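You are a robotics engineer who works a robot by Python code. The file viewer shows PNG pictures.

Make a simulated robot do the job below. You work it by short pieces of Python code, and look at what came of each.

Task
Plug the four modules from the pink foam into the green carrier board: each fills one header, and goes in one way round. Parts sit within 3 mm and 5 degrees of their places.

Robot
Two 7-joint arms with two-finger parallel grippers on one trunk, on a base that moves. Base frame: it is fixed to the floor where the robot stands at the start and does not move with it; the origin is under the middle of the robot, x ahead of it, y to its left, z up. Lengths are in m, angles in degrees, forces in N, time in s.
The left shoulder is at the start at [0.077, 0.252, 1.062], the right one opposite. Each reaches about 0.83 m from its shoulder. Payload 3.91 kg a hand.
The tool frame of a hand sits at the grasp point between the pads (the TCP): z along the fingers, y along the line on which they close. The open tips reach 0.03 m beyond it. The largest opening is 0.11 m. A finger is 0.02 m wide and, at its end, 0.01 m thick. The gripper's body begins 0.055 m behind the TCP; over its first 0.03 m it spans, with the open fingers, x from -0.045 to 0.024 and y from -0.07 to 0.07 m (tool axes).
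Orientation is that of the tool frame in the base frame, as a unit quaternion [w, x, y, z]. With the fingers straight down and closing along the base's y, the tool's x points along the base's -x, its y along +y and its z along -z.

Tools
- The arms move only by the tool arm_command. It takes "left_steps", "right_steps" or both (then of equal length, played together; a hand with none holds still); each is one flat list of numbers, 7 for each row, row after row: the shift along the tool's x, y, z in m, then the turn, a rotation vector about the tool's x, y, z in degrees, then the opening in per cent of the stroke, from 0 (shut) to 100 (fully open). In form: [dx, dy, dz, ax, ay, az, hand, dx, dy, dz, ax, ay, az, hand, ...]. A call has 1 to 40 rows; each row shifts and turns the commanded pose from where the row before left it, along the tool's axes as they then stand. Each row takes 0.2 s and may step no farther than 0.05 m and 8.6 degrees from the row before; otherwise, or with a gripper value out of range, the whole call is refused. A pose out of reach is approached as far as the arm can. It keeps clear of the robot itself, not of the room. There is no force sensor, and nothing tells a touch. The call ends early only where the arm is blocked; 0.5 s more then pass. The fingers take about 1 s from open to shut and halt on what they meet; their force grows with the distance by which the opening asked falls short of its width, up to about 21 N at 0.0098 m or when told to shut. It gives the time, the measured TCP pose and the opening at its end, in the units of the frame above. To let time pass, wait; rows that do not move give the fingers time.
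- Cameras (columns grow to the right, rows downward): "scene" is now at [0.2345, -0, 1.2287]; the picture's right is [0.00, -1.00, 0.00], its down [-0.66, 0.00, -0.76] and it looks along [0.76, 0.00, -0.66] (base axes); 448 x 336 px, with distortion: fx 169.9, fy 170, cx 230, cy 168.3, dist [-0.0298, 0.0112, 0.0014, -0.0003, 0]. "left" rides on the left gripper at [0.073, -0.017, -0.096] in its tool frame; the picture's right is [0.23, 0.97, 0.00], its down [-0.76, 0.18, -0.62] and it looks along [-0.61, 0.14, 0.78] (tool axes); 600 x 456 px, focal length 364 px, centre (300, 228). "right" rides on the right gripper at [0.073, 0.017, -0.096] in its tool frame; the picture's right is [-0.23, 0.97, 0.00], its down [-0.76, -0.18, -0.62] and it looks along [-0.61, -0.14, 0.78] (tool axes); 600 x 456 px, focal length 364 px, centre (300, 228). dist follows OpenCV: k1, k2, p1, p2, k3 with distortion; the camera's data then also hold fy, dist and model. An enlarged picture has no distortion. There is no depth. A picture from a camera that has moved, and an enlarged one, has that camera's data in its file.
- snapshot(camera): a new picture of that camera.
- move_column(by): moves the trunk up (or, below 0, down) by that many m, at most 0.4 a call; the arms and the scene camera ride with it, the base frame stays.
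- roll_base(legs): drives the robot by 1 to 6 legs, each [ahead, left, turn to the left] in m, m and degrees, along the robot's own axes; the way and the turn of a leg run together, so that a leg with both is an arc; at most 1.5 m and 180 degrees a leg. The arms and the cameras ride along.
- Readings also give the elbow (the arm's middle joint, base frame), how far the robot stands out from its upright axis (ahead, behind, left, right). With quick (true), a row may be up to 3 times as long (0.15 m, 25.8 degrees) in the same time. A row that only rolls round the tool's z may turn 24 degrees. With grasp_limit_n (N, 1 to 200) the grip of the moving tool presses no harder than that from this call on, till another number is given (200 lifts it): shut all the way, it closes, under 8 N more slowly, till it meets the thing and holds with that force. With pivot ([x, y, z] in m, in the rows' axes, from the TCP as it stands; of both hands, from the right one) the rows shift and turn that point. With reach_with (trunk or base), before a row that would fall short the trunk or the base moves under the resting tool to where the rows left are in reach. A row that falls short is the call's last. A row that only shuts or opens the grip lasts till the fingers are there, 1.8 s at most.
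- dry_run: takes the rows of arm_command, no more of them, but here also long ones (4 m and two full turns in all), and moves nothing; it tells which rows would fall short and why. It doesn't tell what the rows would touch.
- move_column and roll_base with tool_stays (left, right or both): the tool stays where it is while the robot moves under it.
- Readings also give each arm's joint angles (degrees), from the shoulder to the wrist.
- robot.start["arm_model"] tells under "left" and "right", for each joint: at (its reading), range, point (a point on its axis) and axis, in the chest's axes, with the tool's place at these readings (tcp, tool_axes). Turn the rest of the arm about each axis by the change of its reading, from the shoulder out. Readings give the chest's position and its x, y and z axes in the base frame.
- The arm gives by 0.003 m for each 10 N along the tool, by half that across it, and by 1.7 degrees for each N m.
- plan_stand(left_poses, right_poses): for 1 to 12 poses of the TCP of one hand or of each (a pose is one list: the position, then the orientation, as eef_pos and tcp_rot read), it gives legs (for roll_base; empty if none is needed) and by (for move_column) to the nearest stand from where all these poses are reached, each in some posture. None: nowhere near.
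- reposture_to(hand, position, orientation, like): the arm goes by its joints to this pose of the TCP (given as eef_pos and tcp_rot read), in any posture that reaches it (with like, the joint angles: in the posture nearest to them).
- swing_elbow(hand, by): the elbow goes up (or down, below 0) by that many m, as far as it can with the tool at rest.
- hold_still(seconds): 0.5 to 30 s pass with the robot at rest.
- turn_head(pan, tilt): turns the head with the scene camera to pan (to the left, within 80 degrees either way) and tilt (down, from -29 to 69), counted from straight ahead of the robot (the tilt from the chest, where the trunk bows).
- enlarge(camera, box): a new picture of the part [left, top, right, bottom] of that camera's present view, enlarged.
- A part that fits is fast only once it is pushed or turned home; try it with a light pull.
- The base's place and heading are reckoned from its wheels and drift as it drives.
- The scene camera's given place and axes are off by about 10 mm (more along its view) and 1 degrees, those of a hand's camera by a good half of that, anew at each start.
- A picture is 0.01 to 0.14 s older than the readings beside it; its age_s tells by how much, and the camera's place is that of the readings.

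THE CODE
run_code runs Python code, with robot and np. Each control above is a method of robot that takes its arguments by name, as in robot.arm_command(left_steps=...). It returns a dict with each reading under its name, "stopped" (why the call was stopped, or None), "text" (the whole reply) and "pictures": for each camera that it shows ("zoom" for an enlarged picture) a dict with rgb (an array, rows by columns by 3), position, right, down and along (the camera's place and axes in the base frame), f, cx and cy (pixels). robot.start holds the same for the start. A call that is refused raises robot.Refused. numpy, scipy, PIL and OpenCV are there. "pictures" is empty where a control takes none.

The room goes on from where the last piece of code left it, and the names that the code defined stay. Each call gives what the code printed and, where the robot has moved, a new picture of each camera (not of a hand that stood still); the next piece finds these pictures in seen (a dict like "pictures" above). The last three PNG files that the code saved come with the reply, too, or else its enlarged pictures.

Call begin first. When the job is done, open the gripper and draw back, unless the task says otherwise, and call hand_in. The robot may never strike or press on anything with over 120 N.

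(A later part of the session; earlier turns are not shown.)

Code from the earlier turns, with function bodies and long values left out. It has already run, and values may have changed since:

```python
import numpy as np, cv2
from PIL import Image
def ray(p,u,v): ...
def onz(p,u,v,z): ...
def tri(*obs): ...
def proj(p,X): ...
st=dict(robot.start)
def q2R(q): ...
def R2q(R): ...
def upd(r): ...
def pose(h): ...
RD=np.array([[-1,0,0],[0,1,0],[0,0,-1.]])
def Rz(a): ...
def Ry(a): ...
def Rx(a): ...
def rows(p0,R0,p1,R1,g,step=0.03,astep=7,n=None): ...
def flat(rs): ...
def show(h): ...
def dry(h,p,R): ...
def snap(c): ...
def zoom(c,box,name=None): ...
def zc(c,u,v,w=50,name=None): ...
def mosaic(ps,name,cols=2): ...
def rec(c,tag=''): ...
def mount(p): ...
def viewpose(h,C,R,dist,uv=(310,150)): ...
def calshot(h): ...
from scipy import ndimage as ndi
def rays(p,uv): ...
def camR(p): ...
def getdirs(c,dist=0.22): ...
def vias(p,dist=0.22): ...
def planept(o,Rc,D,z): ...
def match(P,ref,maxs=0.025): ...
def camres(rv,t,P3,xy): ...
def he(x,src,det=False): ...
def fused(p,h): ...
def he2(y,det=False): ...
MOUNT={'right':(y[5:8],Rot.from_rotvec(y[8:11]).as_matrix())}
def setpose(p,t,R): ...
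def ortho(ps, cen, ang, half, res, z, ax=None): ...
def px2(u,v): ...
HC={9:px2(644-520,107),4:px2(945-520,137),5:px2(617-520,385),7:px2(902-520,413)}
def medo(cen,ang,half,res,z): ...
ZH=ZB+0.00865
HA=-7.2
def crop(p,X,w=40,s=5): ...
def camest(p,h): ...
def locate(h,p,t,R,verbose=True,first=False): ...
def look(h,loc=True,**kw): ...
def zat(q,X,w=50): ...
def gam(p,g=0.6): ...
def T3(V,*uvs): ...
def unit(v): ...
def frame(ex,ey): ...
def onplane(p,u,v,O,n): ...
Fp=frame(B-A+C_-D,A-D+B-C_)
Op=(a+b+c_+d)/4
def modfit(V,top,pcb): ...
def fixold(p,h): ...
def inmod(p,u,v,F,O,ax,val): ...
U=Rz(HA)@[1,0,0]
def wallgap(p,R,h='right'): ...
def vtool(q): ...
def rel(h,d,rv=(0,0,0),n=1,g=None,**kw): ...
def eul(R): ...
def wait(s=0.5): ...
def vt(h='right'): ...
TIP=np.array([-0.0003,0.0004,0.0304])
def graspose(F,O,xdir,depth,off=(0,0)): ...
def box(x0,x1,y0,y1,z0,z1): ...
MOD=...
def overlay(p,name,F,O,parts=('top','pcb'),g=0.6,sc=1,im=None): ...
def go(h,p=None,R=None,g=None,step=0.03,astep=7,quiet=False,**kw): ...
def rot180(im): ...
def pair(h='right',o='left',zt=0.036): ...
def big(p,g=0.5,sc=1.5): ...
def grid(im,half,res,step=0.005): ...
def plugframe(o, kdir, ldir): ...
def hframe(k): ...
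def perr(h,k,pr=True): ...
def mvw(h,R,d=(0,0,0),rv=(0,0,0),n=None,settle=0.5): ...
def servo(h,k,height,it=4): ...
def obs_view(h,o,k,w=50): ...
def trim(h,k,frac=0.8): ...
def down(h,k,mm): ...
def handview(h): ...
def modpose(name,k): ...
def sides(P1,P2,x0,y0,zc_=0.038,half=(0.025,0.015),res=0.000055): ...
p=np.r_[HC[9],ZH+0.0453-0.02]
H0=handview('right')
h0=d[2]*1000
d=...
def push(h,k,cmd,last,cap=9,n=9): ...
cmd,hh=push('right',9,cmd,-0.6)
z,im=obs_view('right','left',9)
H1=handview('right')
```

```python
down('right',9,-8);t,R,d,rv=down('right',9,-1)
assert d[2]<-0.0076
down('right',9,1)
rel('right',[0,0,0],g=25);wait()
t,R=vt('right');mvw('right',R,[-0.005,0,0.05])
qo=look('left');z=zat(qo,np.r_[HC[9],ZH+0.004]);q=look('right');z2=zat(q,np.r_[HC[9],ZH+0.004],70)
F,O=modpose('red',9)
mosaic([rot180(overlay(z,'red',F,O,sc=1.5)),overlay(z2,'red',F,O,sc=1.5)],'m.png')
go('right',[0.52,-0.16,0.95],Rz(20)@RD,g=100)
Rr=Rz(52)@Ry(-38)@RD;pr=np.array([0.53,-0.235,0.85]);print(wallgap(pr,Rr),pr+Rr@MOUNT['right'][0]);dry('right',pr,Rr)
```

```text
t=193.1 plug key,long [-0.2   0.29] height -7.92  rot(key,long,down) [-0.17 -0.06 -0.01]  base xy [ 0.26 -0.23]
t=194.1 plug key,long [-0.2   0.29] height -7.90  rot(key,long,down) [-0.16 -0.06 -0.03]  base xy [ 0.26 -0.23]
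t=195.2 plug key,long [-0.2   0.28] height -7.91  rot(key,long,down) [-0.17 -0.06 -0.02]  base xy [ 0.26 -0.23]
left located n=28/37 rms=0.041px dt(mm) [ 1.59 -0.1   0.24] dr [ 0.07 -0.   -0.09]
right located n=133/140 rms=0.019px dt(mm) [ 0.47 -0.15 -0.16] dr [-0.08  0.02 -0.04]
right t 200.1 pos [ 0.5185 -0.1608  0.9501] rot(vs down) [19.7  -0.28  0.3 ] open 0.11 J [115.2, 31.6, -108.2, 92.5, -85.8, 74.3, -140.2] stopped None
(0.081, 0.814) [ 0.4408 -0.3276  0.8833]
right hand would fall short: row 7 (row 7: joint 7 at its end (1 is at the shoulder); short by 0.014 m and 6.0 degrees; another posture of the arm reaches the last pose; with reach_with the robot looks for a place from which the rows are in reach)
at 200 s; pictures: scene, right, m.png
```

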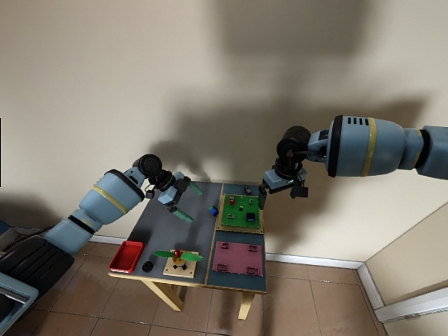

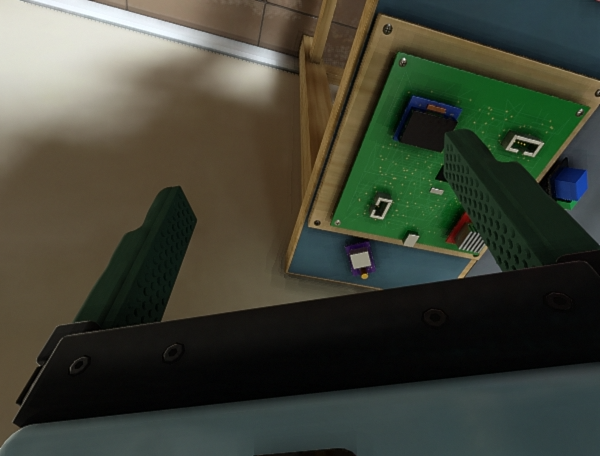

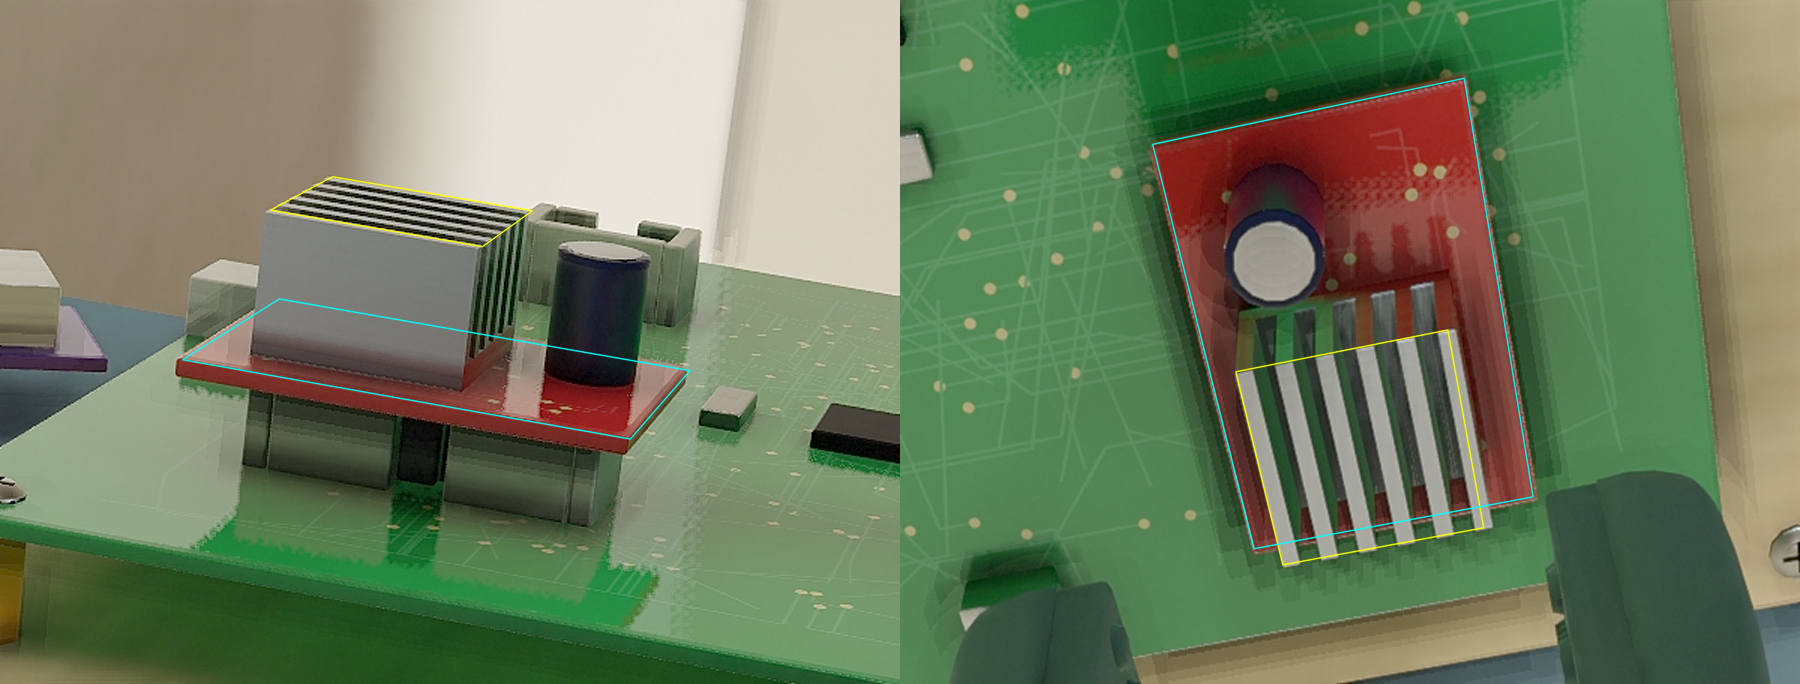

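```python
Rr=Rz(40)@Ry(-38)@RD;pr=np.array([0.50,-0.35,0.868])-Rr@MOUNT['right'][0];print(pr,wallgap(pr,Rr))
go('right',[0.55,-0.26,0.92],Rz(35)@Ry(-30)@RD,g=0)
dry('right',pr,Rr)
assert wallgap(pr,Rr)[0]>0.015
go('right',pr,Rr);wait()
q=look('right');z=zat(q,Op+Fp@[0.006,0,-0.01]);PZ=z
Image.fromarray(overlay(z,'purple',Fp,Op,sc=2,g=0.45,parts=('top',))).save('m.png')
```

```text
[ 0.6065 -0.278   0.8347] (0.006, 0.799)
right t 201.5 pos [ 0.5502 -0.2605  0.9198] rot(vs down) [ 35.03 -29.95   0.16] open 0.0 J [109.5, 55.3, -109.3, 102.3, -103.8, 42.0, -162.0] stopped None
right hand would fall short: row 3 (row 3: joint 7 at its end (1 is at the shoulder); short by 0.036 m and 4.0 degrees; another posture of the arm reaches the last pose; with reach_with the robot looks for a place from which the rows are in reach)
Traceback (most recent call last):
  File "code63", line 4, in <module>
    assert wallgap(pr,Rr)[0]>0.015
           ^^^^^^^^^^^^^^^^^^^^^^^
AssertionError
at 201 s; pictures: scene, right
```

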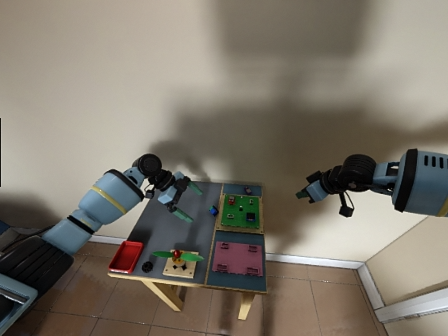

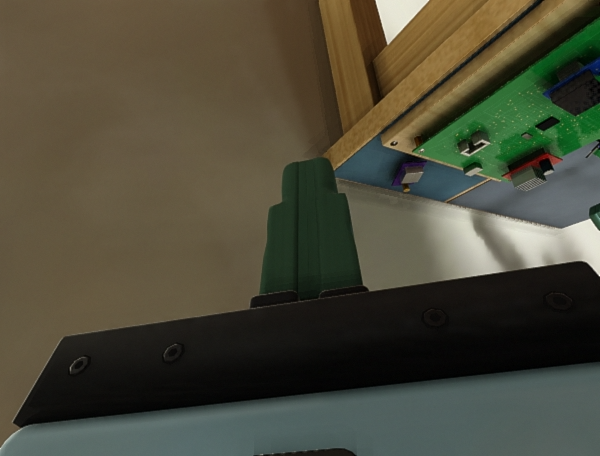

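```python
Rr=Rz(30)@Ry(-33)@RD;pr=np.array([0.475,-0.315,0.87])-Rr@MOUNT['right'][0];print(pr,wallgap(pr,Rr))
r=dry('right',pr,Rr)
assert wallgap(pr,Rr)[0]>0.015 and 'every row' in r['text']
go('right',pr,Rr);wait()
q=look('right');z=zat(q,Op+Fp@[0.006,0,-0.01]);PZ=z
Image.fromarray(overlay(z,'purple',Fp,Op,sc=2,g=0.45,parts=('top',))).save('m.png')
```

```text
[ 0.5894 -0.2643  0.8257] (0.033, 0.788)
every row is in reach
right t 202.7 pos [ 0.5896 -0.2635  0.8237] rot(vs down) [ 30.03 -32.63   0.15] open 0.0 J [98.4, 46.7, -111.0, 86.5, -111.2, 29.2, -156.5] stopped None
at 203 s; pictures: scene, right, m.png
```

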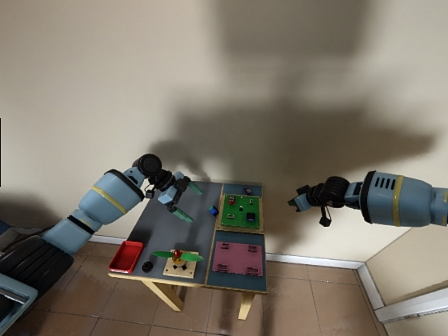

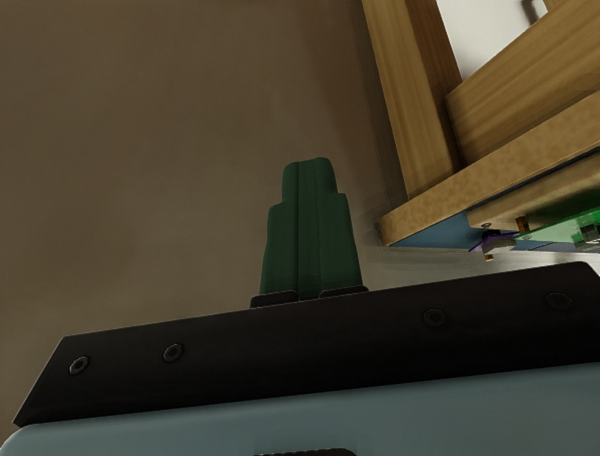

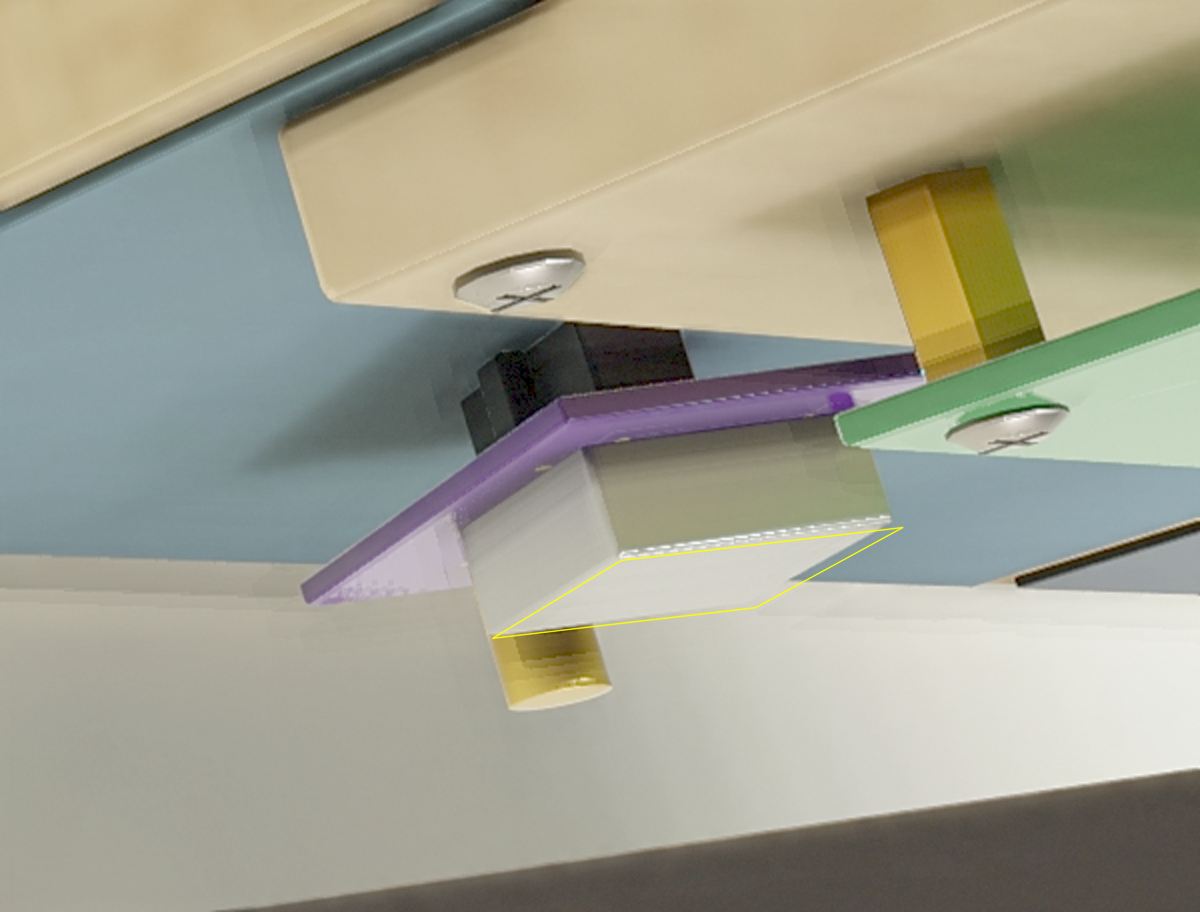

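```python
print('pcb',inmod(PZ,563/2,398/2,Fp,Op,1,-0.011),inmod(PZ,301/2,588/2,Fp,Op,1,-0.011))
print('plug',inmod(PZ,594/2,390/2,Fp,Op,1,-0.003),inmod(PZ,461/2,404/2,Fp,Op,1,-0.003))
Rr=Rz(33)@Ry(-35)@RD;pr=np.array([0.33,-0.29,0.915])-Rr@MOUNT['right'][0];print(pr,wallgap(pr,Rr))
go('right',[0.50,-0.27,0.95],Rr)
go('left',[0.53,0.12,0.96],Rz(-70)@Ry(-15)@RD)
go('left',[0.50,0.08,1.0],RD,g=19.5)
r=upd(robot.move_column(by=-0.13,tool_stays='both'));print(r['text'])
dry('right',pr,Rr)
th=30
yawp=np.degrees(np.arctan2(Fp[1,0],Fp[0,0]))
Fp=Rz(yawp)
Rp=Rz(yawp)@Ry(-th)@RD
pp=Op+Fp@[0.0008,0,-0.0066]-Rp@(TIP+[0.0105,0,0]);print(pp,wallgap(pp,Rp,'left'))
dry('left',pp,Rp)
```

```text
pcb [-14.02 -11.    -8.56] [ 26.58 -11.    -8.27]
plug [ -1.46  -3.   -12.  ] [ 15.35  -3.   -16.4 ]
[ 0.4429 -0.2326  0.875 ] (0.179, 0.838)
right t 204.8 pos [ 0.4999 -0.2701  0.9514] rot(vs down) [ 32.88 -34.97  -0.38] open 0.0 J [109.5, 66.4, -106.5, 118.1, -115.2, 43.2, -151.0] stopped None
left t 206.5 pos [0.5315 0.1199 0.9614] rot(vs down) [-69.47 -14.95   0.02] open 0.1099 J [78.8, 27.4, -53.9, 94.5, 66.5, -95.9, -15.4] stopped None
left t 209.0 pos [0.4993 0.0795 0.9997] rot(vs down) [-0.23 -0.11  0.34] open 0.022 J [96.0, 21.6, -72.8, 92.8, 77.2, -102.5, 67.7] stopped None
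time: 211.6
left_eef_pos: [0.4998, 0.0795, 1.0002]
left_tcp_rot: [0.002, 0.004, 1.0, 0.002]
left_opening: 0.022
left_joint angles: [119.7, 20.1, -64.1, 96.0, 89.8, -115.2, 74.8]
left_elbow: [0.3966, 0.3427, 1.06]
right_eef_pos: [0.5, -0.2697, 0.9516]
right_tcp_rot: [0.29, -0.27, 0.914, 0.082]
right_opening: 0.0
right_joint angles: [134.3, 72.2, -94.6, 126.6, -97.2, 61.0, -155.2]
right_elbow: [0.2078, -0.5583, 1.0853]
trunk travel left (down, up): [-0.325, 0.189]
robot x, y, heading: [0.0011, 0.0025, -0.0]
stands out: [0.544, 0.312, 0.414, 0.628]
chest position: [0.0601, 0.0006, 1.0714]
chest axes: [[0.8454, 0.0, -0.5341], [0.0, 1.0, 0.0], [0.5341, 0.0, 0.8454]]
head pan, tilt: [0.0, 41.0]
every row is in reach
[ 0.6537 -0.0938  0.8411] (-0.003, 0.803)
left hand would fall short: row 7 (row 7: the arm would meet the robot's body; short by 0.014 m and 2.0 degrees; no clear posture reaches the last pose from here; it does with the base 0.1 m ahead and 0.0 to the left; it does with the tool turned by [-12.0, -5.0, -7.0] degrees about the base axes; with reach_with the robot looks for a place from which the rows are in reach)
at 212 s; pictures: scene, right, left
```

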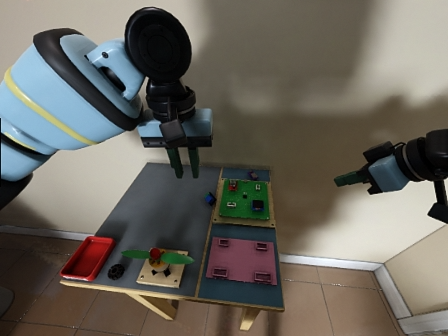

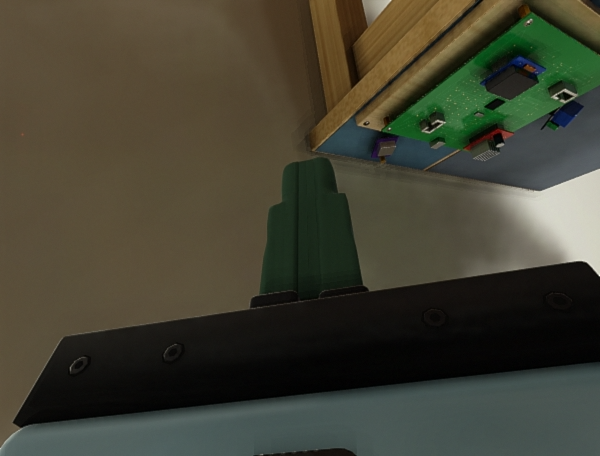

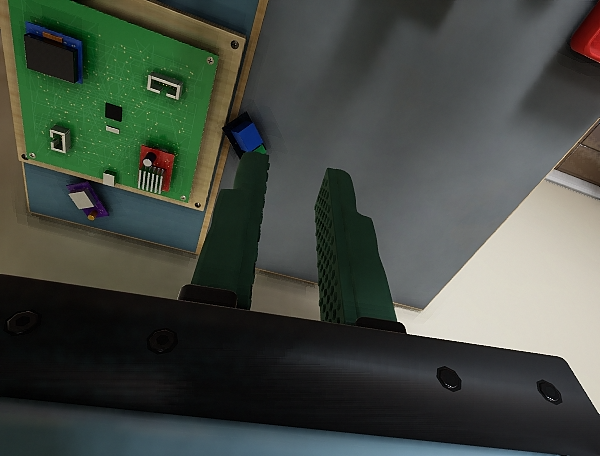

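```python
def bodygap(p,R):
    P=np.array([[x,y,z] for x in(-0.045,0.024) for y in(-0.07,0.07) for z in(-0.055,-0.085)]+[[x,y,-0.13] for x in (-0.05,0.03) for y in (-0.075,0.075)]+[[x,y,0.03] for x in(-0.01,0.01) for y in(-0.022,0.022)])
    W=p+P@R.T;return round(float(0.718-(W@U).max()),4),W[(W@U).argmax()]
go('left',[0.50,0.18,1.0],Rz(-50)@RD)
for th in (25,30,35):
    Rp=Rz(yawp)@Ry(-th)@RD;pp=Op+Fp@[0.0008,0,-0.0066]-Rp@(TIP+[0.0105,0,0]);print(th,pp,bodygap(pp,Rp))
th=32
Rp=Rz(yawp)@Ry(-th)@RD;pp=Op+Fp@[0.0008,0,-0.0066]-Rp@(TIP+[0.0105,0,0])
go('right',pp+Fp@[-0.05,0,0.06],Rp,g=19.5);print(st['stands out'],bodygap(*pose('right')))
dry('right',pp,Rp)
```

```text
left t 213.6 pos [0.4991 0.1812 0.9986] rot(vs down) [-49.8    0.01  -0.26] open 0.022 J [132.5, 39.4, -82.0, 102.8, 101.5, -102.2, 15.4] stopped None
25 [ 0.6562 -0.0927  0.8415] (0.0043, array([ 0.7004, -0.1498,  0.9104]))
30 [ 0.6537 -0.0938  0.8411] (0.0119, array([ 0.6923, -0.1533,  0.9112]))
35 [ 0.6512 -0.0949  0.8404] (0.0195, array([ 0.6842, -0.1569,  0.9112]))
right t 215.5 pos [ 0.6053 -0.1168  0.9017] rot(vs down) [ 23.64 -32.3    0.13] open 0.021 J [128.7, 36.3, -97.1, 102.9, -109.9, 62.6, -130.7] stopped None
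[0.636, 0.312, 0.509, 0.492] (0.0594, array([ 0.6414, -0.1775,  0.9721]))
every row is in reach
at 215 s; pictures: scene, right, left
```

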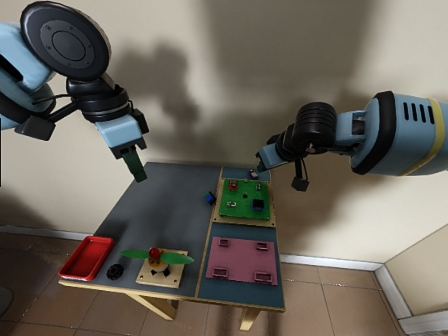

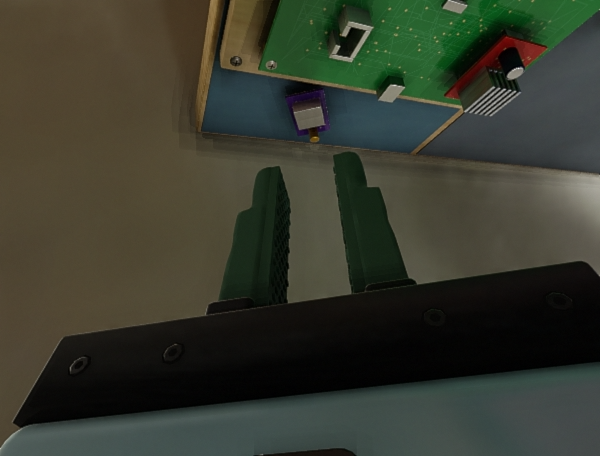

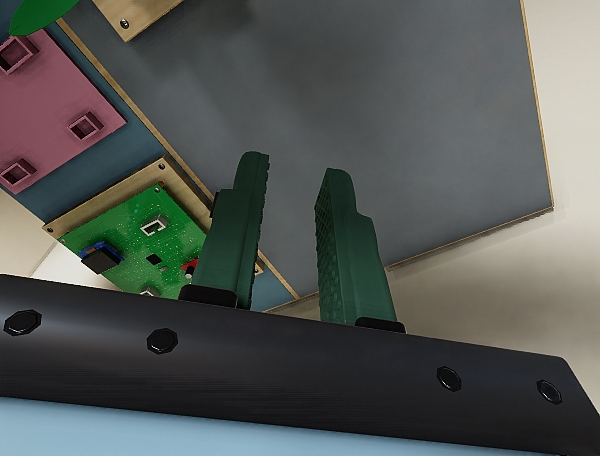

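```python
go('right',pp+Fp@[-0.006,0,0.018],Rp);wait();print(st['stands out'])
q=look('right');z=zat(q,Op+Fp@[0.005,0,-0.003],80);Image.fromarray(overlay(z,'purple',Fp,Op,sc=1.5)).save('m.png')
t,R=vtool(q);print('apex in module',Fp.T@(t+R@(TIP+[0.0105,0,0])-Op),eul(R),eul(Rp))
```

```text
right t 216.6 pos [ 0.6486 -0.0949  0.8579] rot(vs down) [ 23.99 -31.84  -0.37] open 0.021 J [123.8, 28.9, -98.3, 90.2, -111.3, 58.3, -134.9] stopped None
[0.678, 0.312, 0.509, 0.457]
right located n=24/36 rms=0.022px dt(mm) [-0.93 -0.13  0.84] dr [-0.    0.03  0.02]
apex in module [-0.0039  0.0013  0.0113] [ 23.96 -31.89  -0.4 ] [ 23.68 -32.     0.  ]
at 217 s; pictures: scene, right, m.png
```

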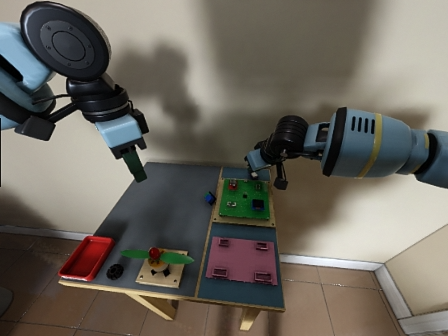

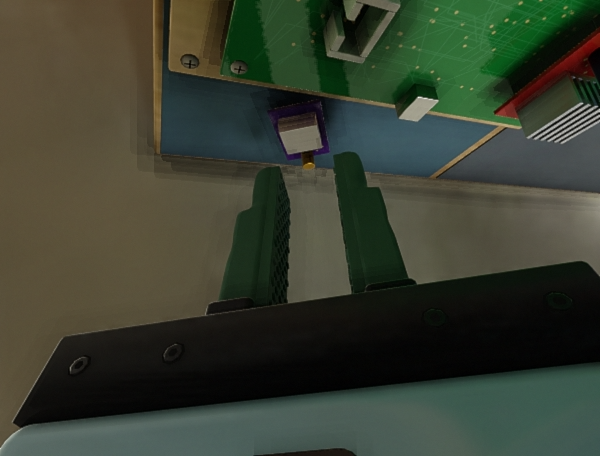

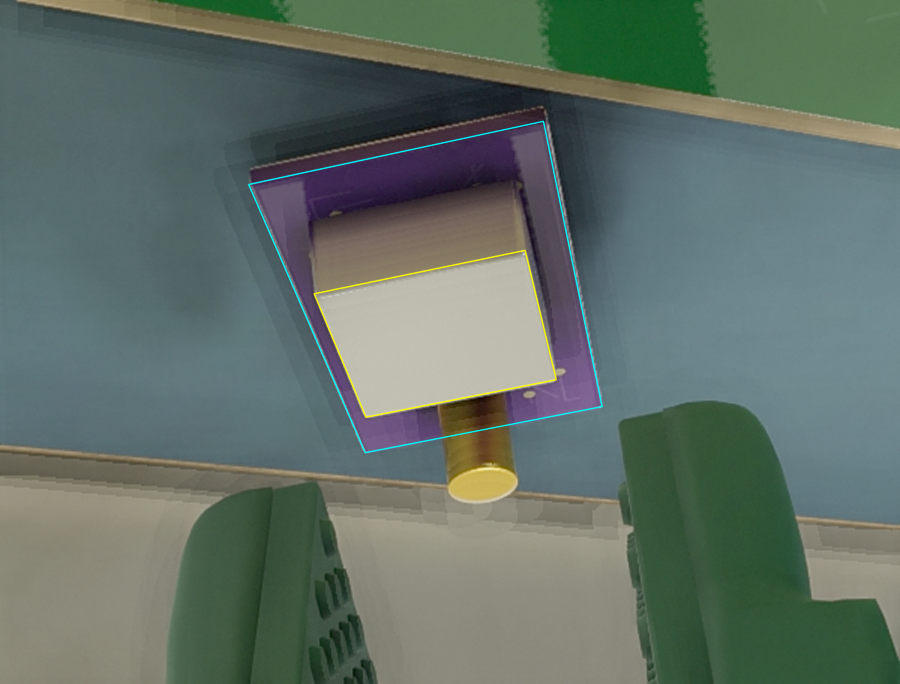

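```python
def apex(pr=True):
    q=look('right',verbose=pr);t,R=vtool(q);a=Fp.T@(t+R@(TIP+[0.0105,0,0])-Op);print('apex',a*1000,q['raw']['loc']);return a,R,q
a,R,q=apex()
mvw('right',R,np.round(Fp@(np.array([0.0005,0,0.002])-a),3),n=3)
a,R,q=apex()
mvw('right',R,np.round(Fp@(np.array([0.0005,0,-0.0063])-a),3),n=4)
a,R,q=apex();show('right');print(st['stands out'])
z=zat(q,Op+Fp@[0.005,0,-0.003],80);Image.fromarray(overlay(z,'purple',Fp,Op,sc=1.5)).save('m.png')
```

```text
right located n=24/36 rms=0.022px dt(mm) [-0.93 -0.13  0.84] dr [-0.    0.04  0.02]
apex [-3.8563  1.3348 11.2559] True
right located n=27/36 rms=0.026px dt(mm) [-0.22 -0.2  -0.07] dr [-0.03 -0.01  0.01]
apex [0.8431 0.6564 2.4314] True
right located n=28/45 rms=0.026px dt(mm) [-0.3   0.93 -0.01] dr [-0.04 -0.02 -0.01]
apex [ 0.2709 -0.299  -6.9982] True
right t 220.1 pos [ 0.6524 -0.0948  0.8407] rot(vs down) [ 23.99 -31.84  -0.37] open 0.021 J [122.0, 28.2, -98.9, 88.6, -112.7, 56.6, -135.0] stopped None
[0.683, 0.312, 0.509, 0.454]
at 220 s; pictures: scene, right, m.png
```

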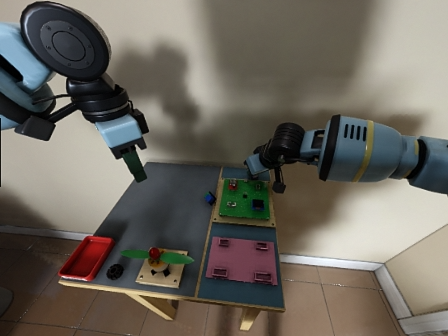

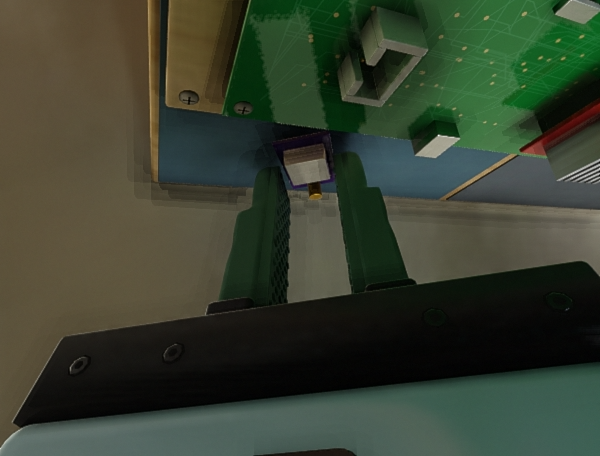

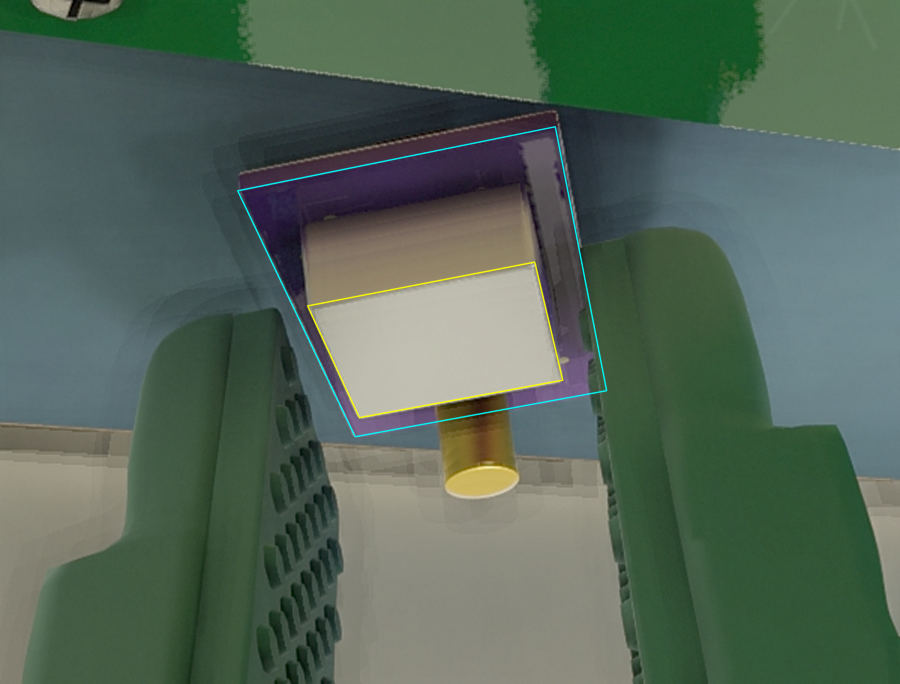

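```python
mvw('right',R,[0,0,0.001]);a,R,q=apex()
rel('right',[0,0,0],g=0,grasp_limit_n=7);wait();show('right')
rel('right',[0,0,0],g=0,grasp_limit_n=200);wait();show('right')
a,R,q=apex();z=zat(q,Op+Fp@[0.005,0,-0.003],80);im=overlay(z,'purple',Fp,Op,sc=1.5)
tg,Rgp=vtool(q);INH=(Rgp.T@Fp,Rgp.T@(Op-tg))
H0=handview('right')
mvw('right',R,[0,0,0.04],n=6);show('right')
H1=handview('right');mosaic([im,big((H0['rgb']//2+H1['rgb']//2),0.6)],'m.png')
```

```text
right located n=28/46 rms=0.023px dt(mm) [-0.34  0.91 -0.06] dr [-0.04 -0.02 -0.  ]
apex [ 0.3272 -0.3853 -6.8171] True
right t 222.3 pos [ 0.6525 -0.0949  0.8408] rot(vs down) [ 23.99 -31.84  -0.37] open 0.0154 J [122.0, 28.2, -98.9, 88.6, -112.7, 56.7, -135.0] stopped None
right t 223.5 pos [ 0.6525 -0.0949  0.8408] rot(vs down) [ 23.99 -31.84  -0.37] open 0.0149 J [122.0, 28.2, -98.9, 88.6, -112.7, 56.6, -135.0] stopped None
right located n=29/43 rms=0.027px dt(mm) [-0.34  0.92 -0.01] dr [-0.05 -0.02 -0.01]
apex [ 0.3153 -0.3989 -6.8232] True
right t 225.5 pos [ 0.6552 -0.0951  0.8799] rot(vs down) [ 23.99 -31.84  -0.37] open 0.0149 J [125.4, 28.7, -96.8, 89.5, -109.0, 60.1, -136.6] stopped None
at 226 s; pictures: scene, right, m.png
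```

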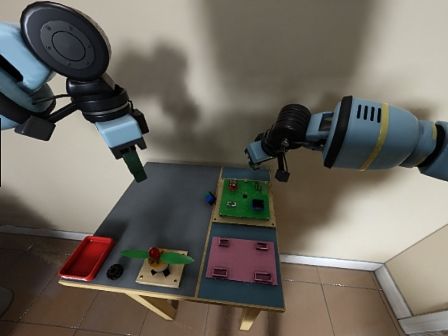

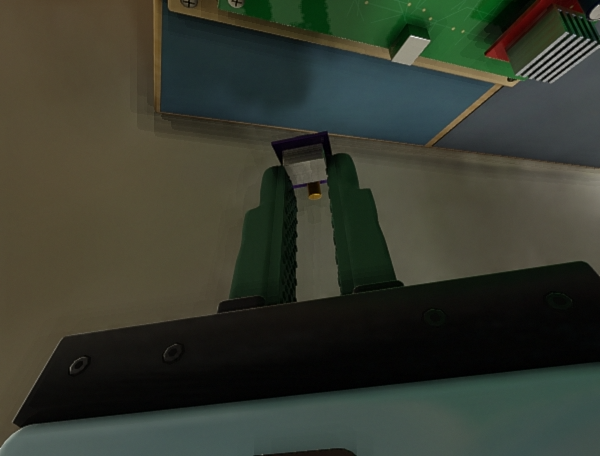

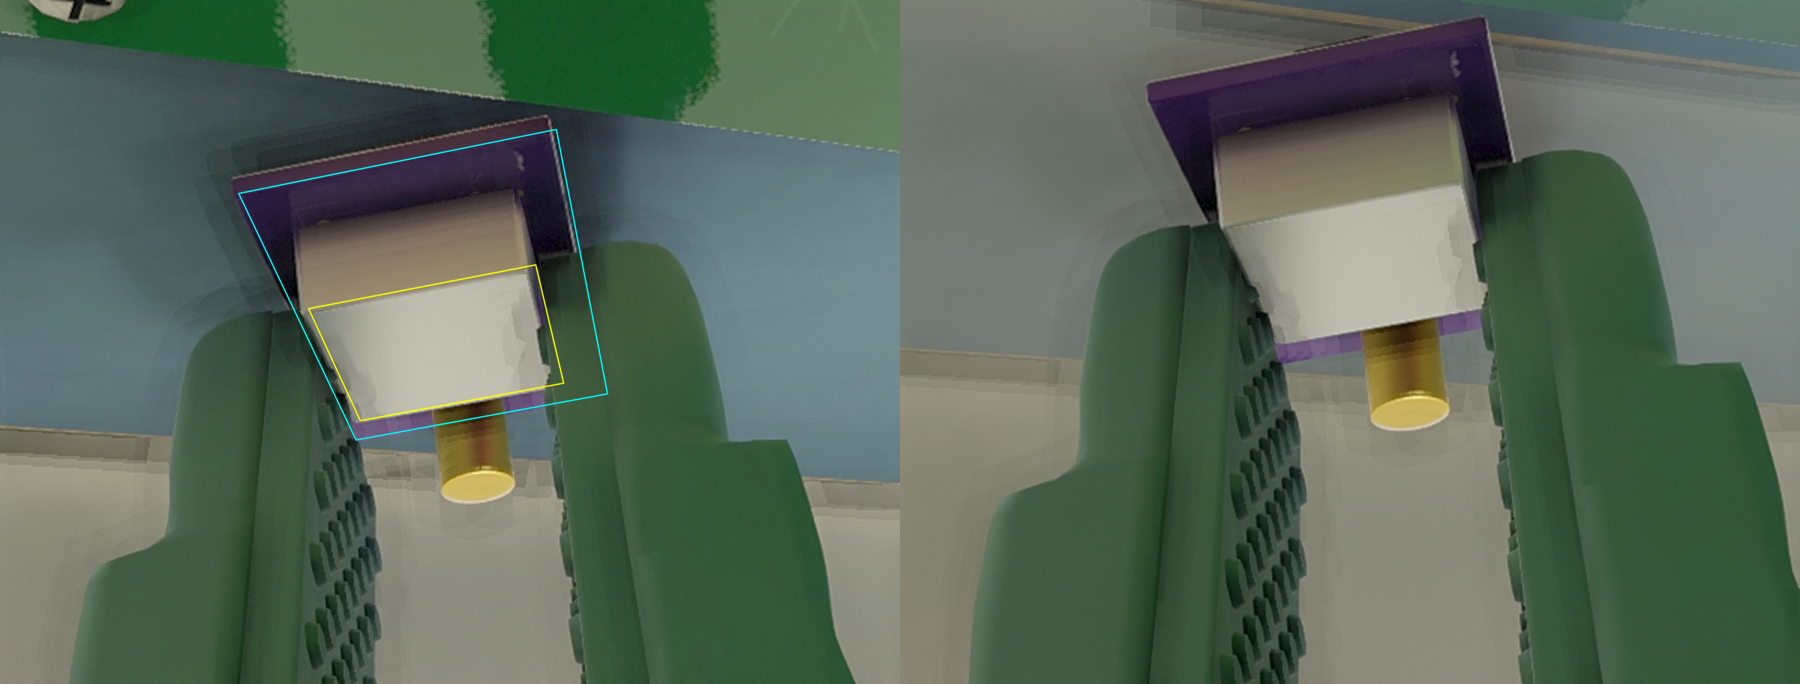

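```python
go('right',[0.60,-0.11,0.93])
Rs=Rz(-10)@Ry(-32)@RD
Fs=Rz(-10);Os=np.array([0.394,-0.033,0.804+0.0165])-Fs@[0.006,0,0]
ps=Os-Rs@INH[1];print(ps)
dry('right',ps+[0,0,0.03],Rs)
go('right',[0.48,-0.07,0.93],Rs)
go('right',ps+[0,0,0.02],Rs)
Rl=Rz(-125)@Ry(-35)@RD;pl=np.array([0.545,0.20,0.905])-Rl@MOUNT['left'][0];print(pl,wallgap(pl,Rl,'left'))
go('left',[0.52,0.14,0.95],Rz(-125)@Ry(-20)@RD,g=100)
go('left',pl,Rl);wait()
qo=look('left');q=look('right');t,R=vtool(q);Fn,On=R@INH[0],t+R@INH[1]
MOD['purple']['plug']=box(-2.5,14.8,-3,2.8,-16.5,-8.55)
z=zat(qo,On+[0,0,-0.015]);Image.fromarray(rot180(overlay(z,'purple',Fn,On,parts=('pcb','plug'),sc=2))).save('m.png');print(On,Fn)
```

```text
right t 226.5 pos [ 0.5964 -0.1095  0.9324] rot(vs down) [ 23.99 -31.84  -0.37] open 0.0149 J [132.1, 35.9, -95.8, 104.3, -106.6, 66.0, -130.3] stopped None
[ 0.3809 -0.0315  0.8449]
every row is in reach
right t 228.0 pos [ 0.4817 -0.0708  0.9291] rot(vs down) [-10.15 -31.92   0.04] open 0.0149 J [134.3, 24.0, -95.4, 121.7, -111.8, 93.4, -72.4] stopped None
right t 229.5 pos [ 0.3808 -0.0297  0.8646] rot(vs down) [-10.23 -31.9    0.3 ] open 0.0149 J [128.2, 11.0, -102.2, 131.9, -117.0, 99.0, -48.6] stopped None
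[0.4886 0.093  0.869 ] (0.125, 0.832)
left t 232.4 pos [0.5193 0.141  0.9506] rot(vs down) [-124.96  -20.05    0.08] open 0.1097 J [119.6, 35.9, -73.9, 92.0, 107.0, -96.6, -65.8] stopped None
left t 233.6 pos [0.4903 0.0925 0.8696] rot(vs down) [-124.83  -34.67    0.01] open 0.1097 J [107.0, 35.0, -73.8, 94.0, 110.0, -84.7, -67.8] stopped None
left located n=69/113 rms=0.026px dt(mm) [-0.03 -0.49 -0.56] dr [ 0.04 -0.02 -0.03]
right located n=9/12 rms=0.023px dt(mm) [-0.26 -0.71  0.19] dr [0.   0.02 0.15]
[ 0.3875 -0.0305  0.8404] [[ 0.9848  0.1737 -0.0032]
 [-0.1737  0.9847 -0.0094]
 [ 0.0015  0.0098  1.    ]]
at 234 s; pictures: scene, right, left, m.png
```

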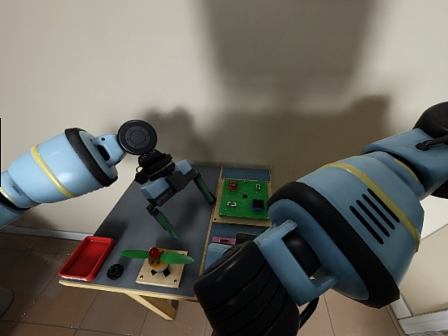

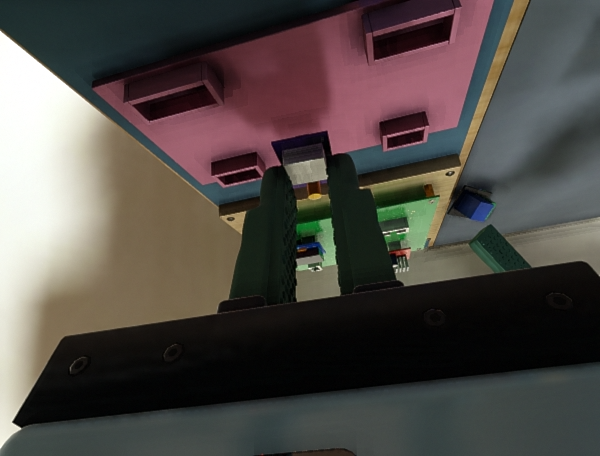

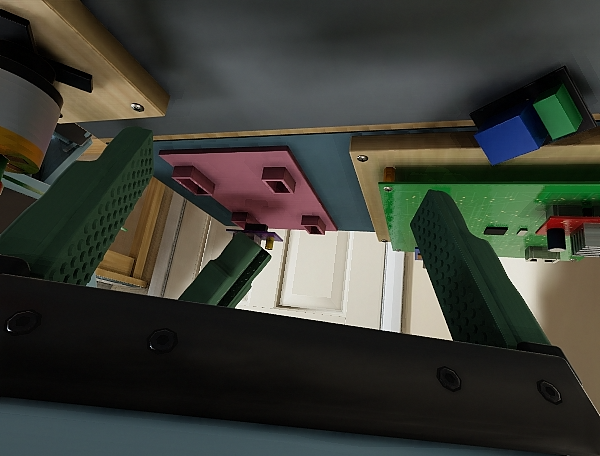

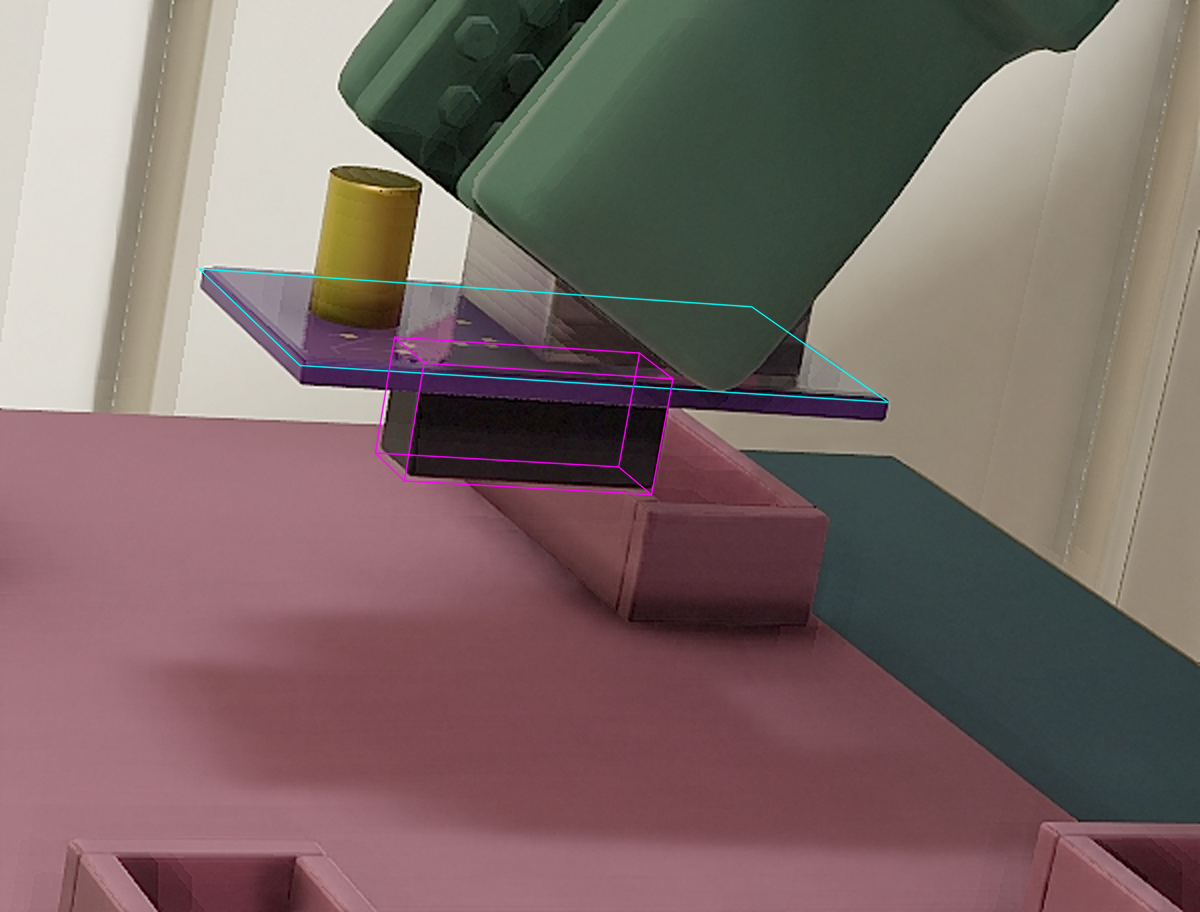

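```python
mvw('right',R,[0,0,-0.017],n=6)
def antz():
    qo=look('left',verbose=False);z=zat(qo,[0.394,-0.032,0.812]);im=z['rgb'].astype(int)
    m=(im[...,0]>1.6*im[...,2]+10)&(im[...,1]>1.4*im[...,2]+5)&(im[...,0]>im[...,1])&(im[...,1]>25)
    lab,n=ndi.label(m);k=np.argmax(ndi.sum(m,lab,range(1,n+1)))+1;cy,cx=ndi.center_of_mass(lab==k)
    X=onplane(z,cx,cy,On,Fn[:,1]);return X,z
X0,z=antz();print(X0*1000)
for i in range(5):
    mvw('right',R,[0,0,-0.001],n=1);X,z=antz();dz=(X0[2]-X[2])*1000;print(i+1,X*1000,'moved',round(dz,2),st['right_eef_pos'])
    if dz<i+1-0.6 and i>=2: break
Image.fromarray(rot180(big(z,0.6,2))).save('m.png')
```

```text
[407.0891 -33.7868 821.8093]
1 [407.0812 -33.7753 820.794 ] moved 1.02 [0.3809, -0.0302, 0.8467]
2 [407.0859 -33.7766 820.842 ] moved 0.97 [0.3809, -0.0302, 0.8467]
3 [407.131  -33.7701 819.3968] moved 2.41 [0.3809, -0.0312, 0.8445]
4 [407.1627 -33.7741 819.2327] moved 2.58 [0.3809, -0.0312, 0.8444]
at 240 s; pictures: scene, right, m.png
```

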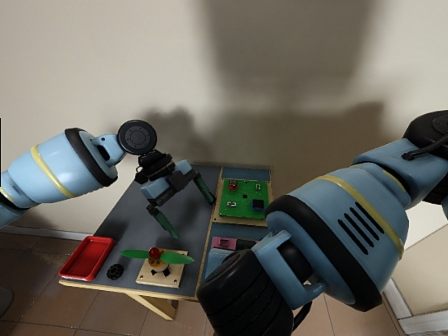

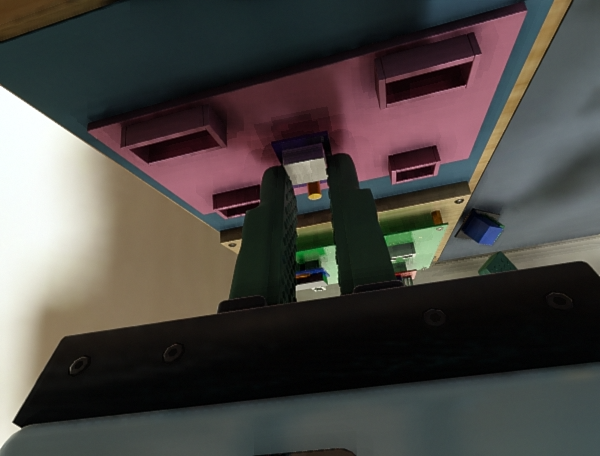

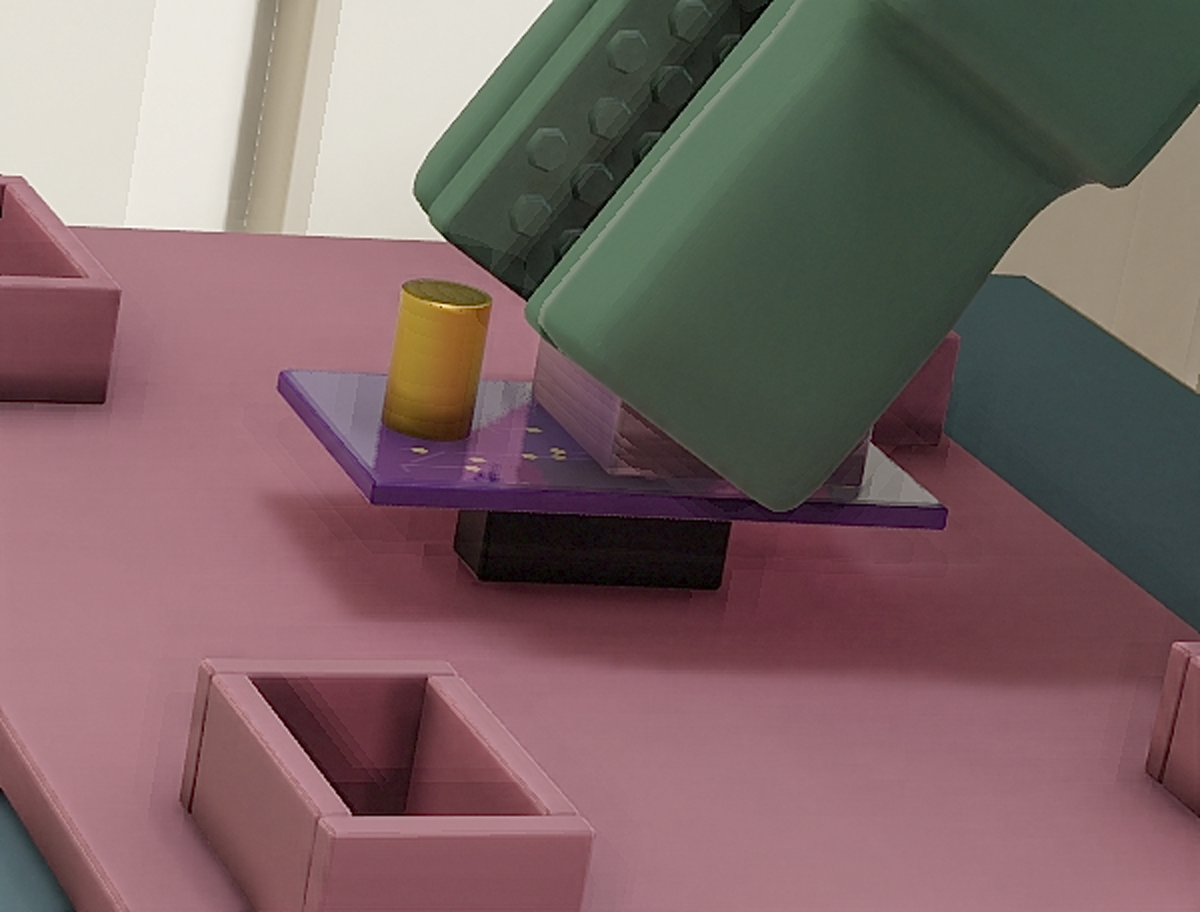

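```python
mvw('right',R,[0,0,0.001],n=1);X,z=antz();print(X*1000)
for g in (10,13.5,17,21,25):
    rel('right',[0,0,0],g=g);
wait();X,z=antz();print(X*1000,st['right_opening'])
mvw('right',R,[0,0,0.05],n=8)
X,z=antz();print(X*1000);PO=z
q=look('right');PH=zat(q,[0.394,-0.032,0.815],60)
mosaic([rot180(big(PO,0.6)),big(PH,0.6)],'m.png')
```

```text
[407.0632 -33.7561 819.1943]
[407.0325 -33.7507 819.1895] 0.0282
[407.0533 -33.7551 819.2627]
right located n=35/46 rms=0.018px dt(mm) [0.59 0.15 0.41] dr [-0.02 -0.03  0.02]
at 247 s; pictures: scene, right, m.png
```

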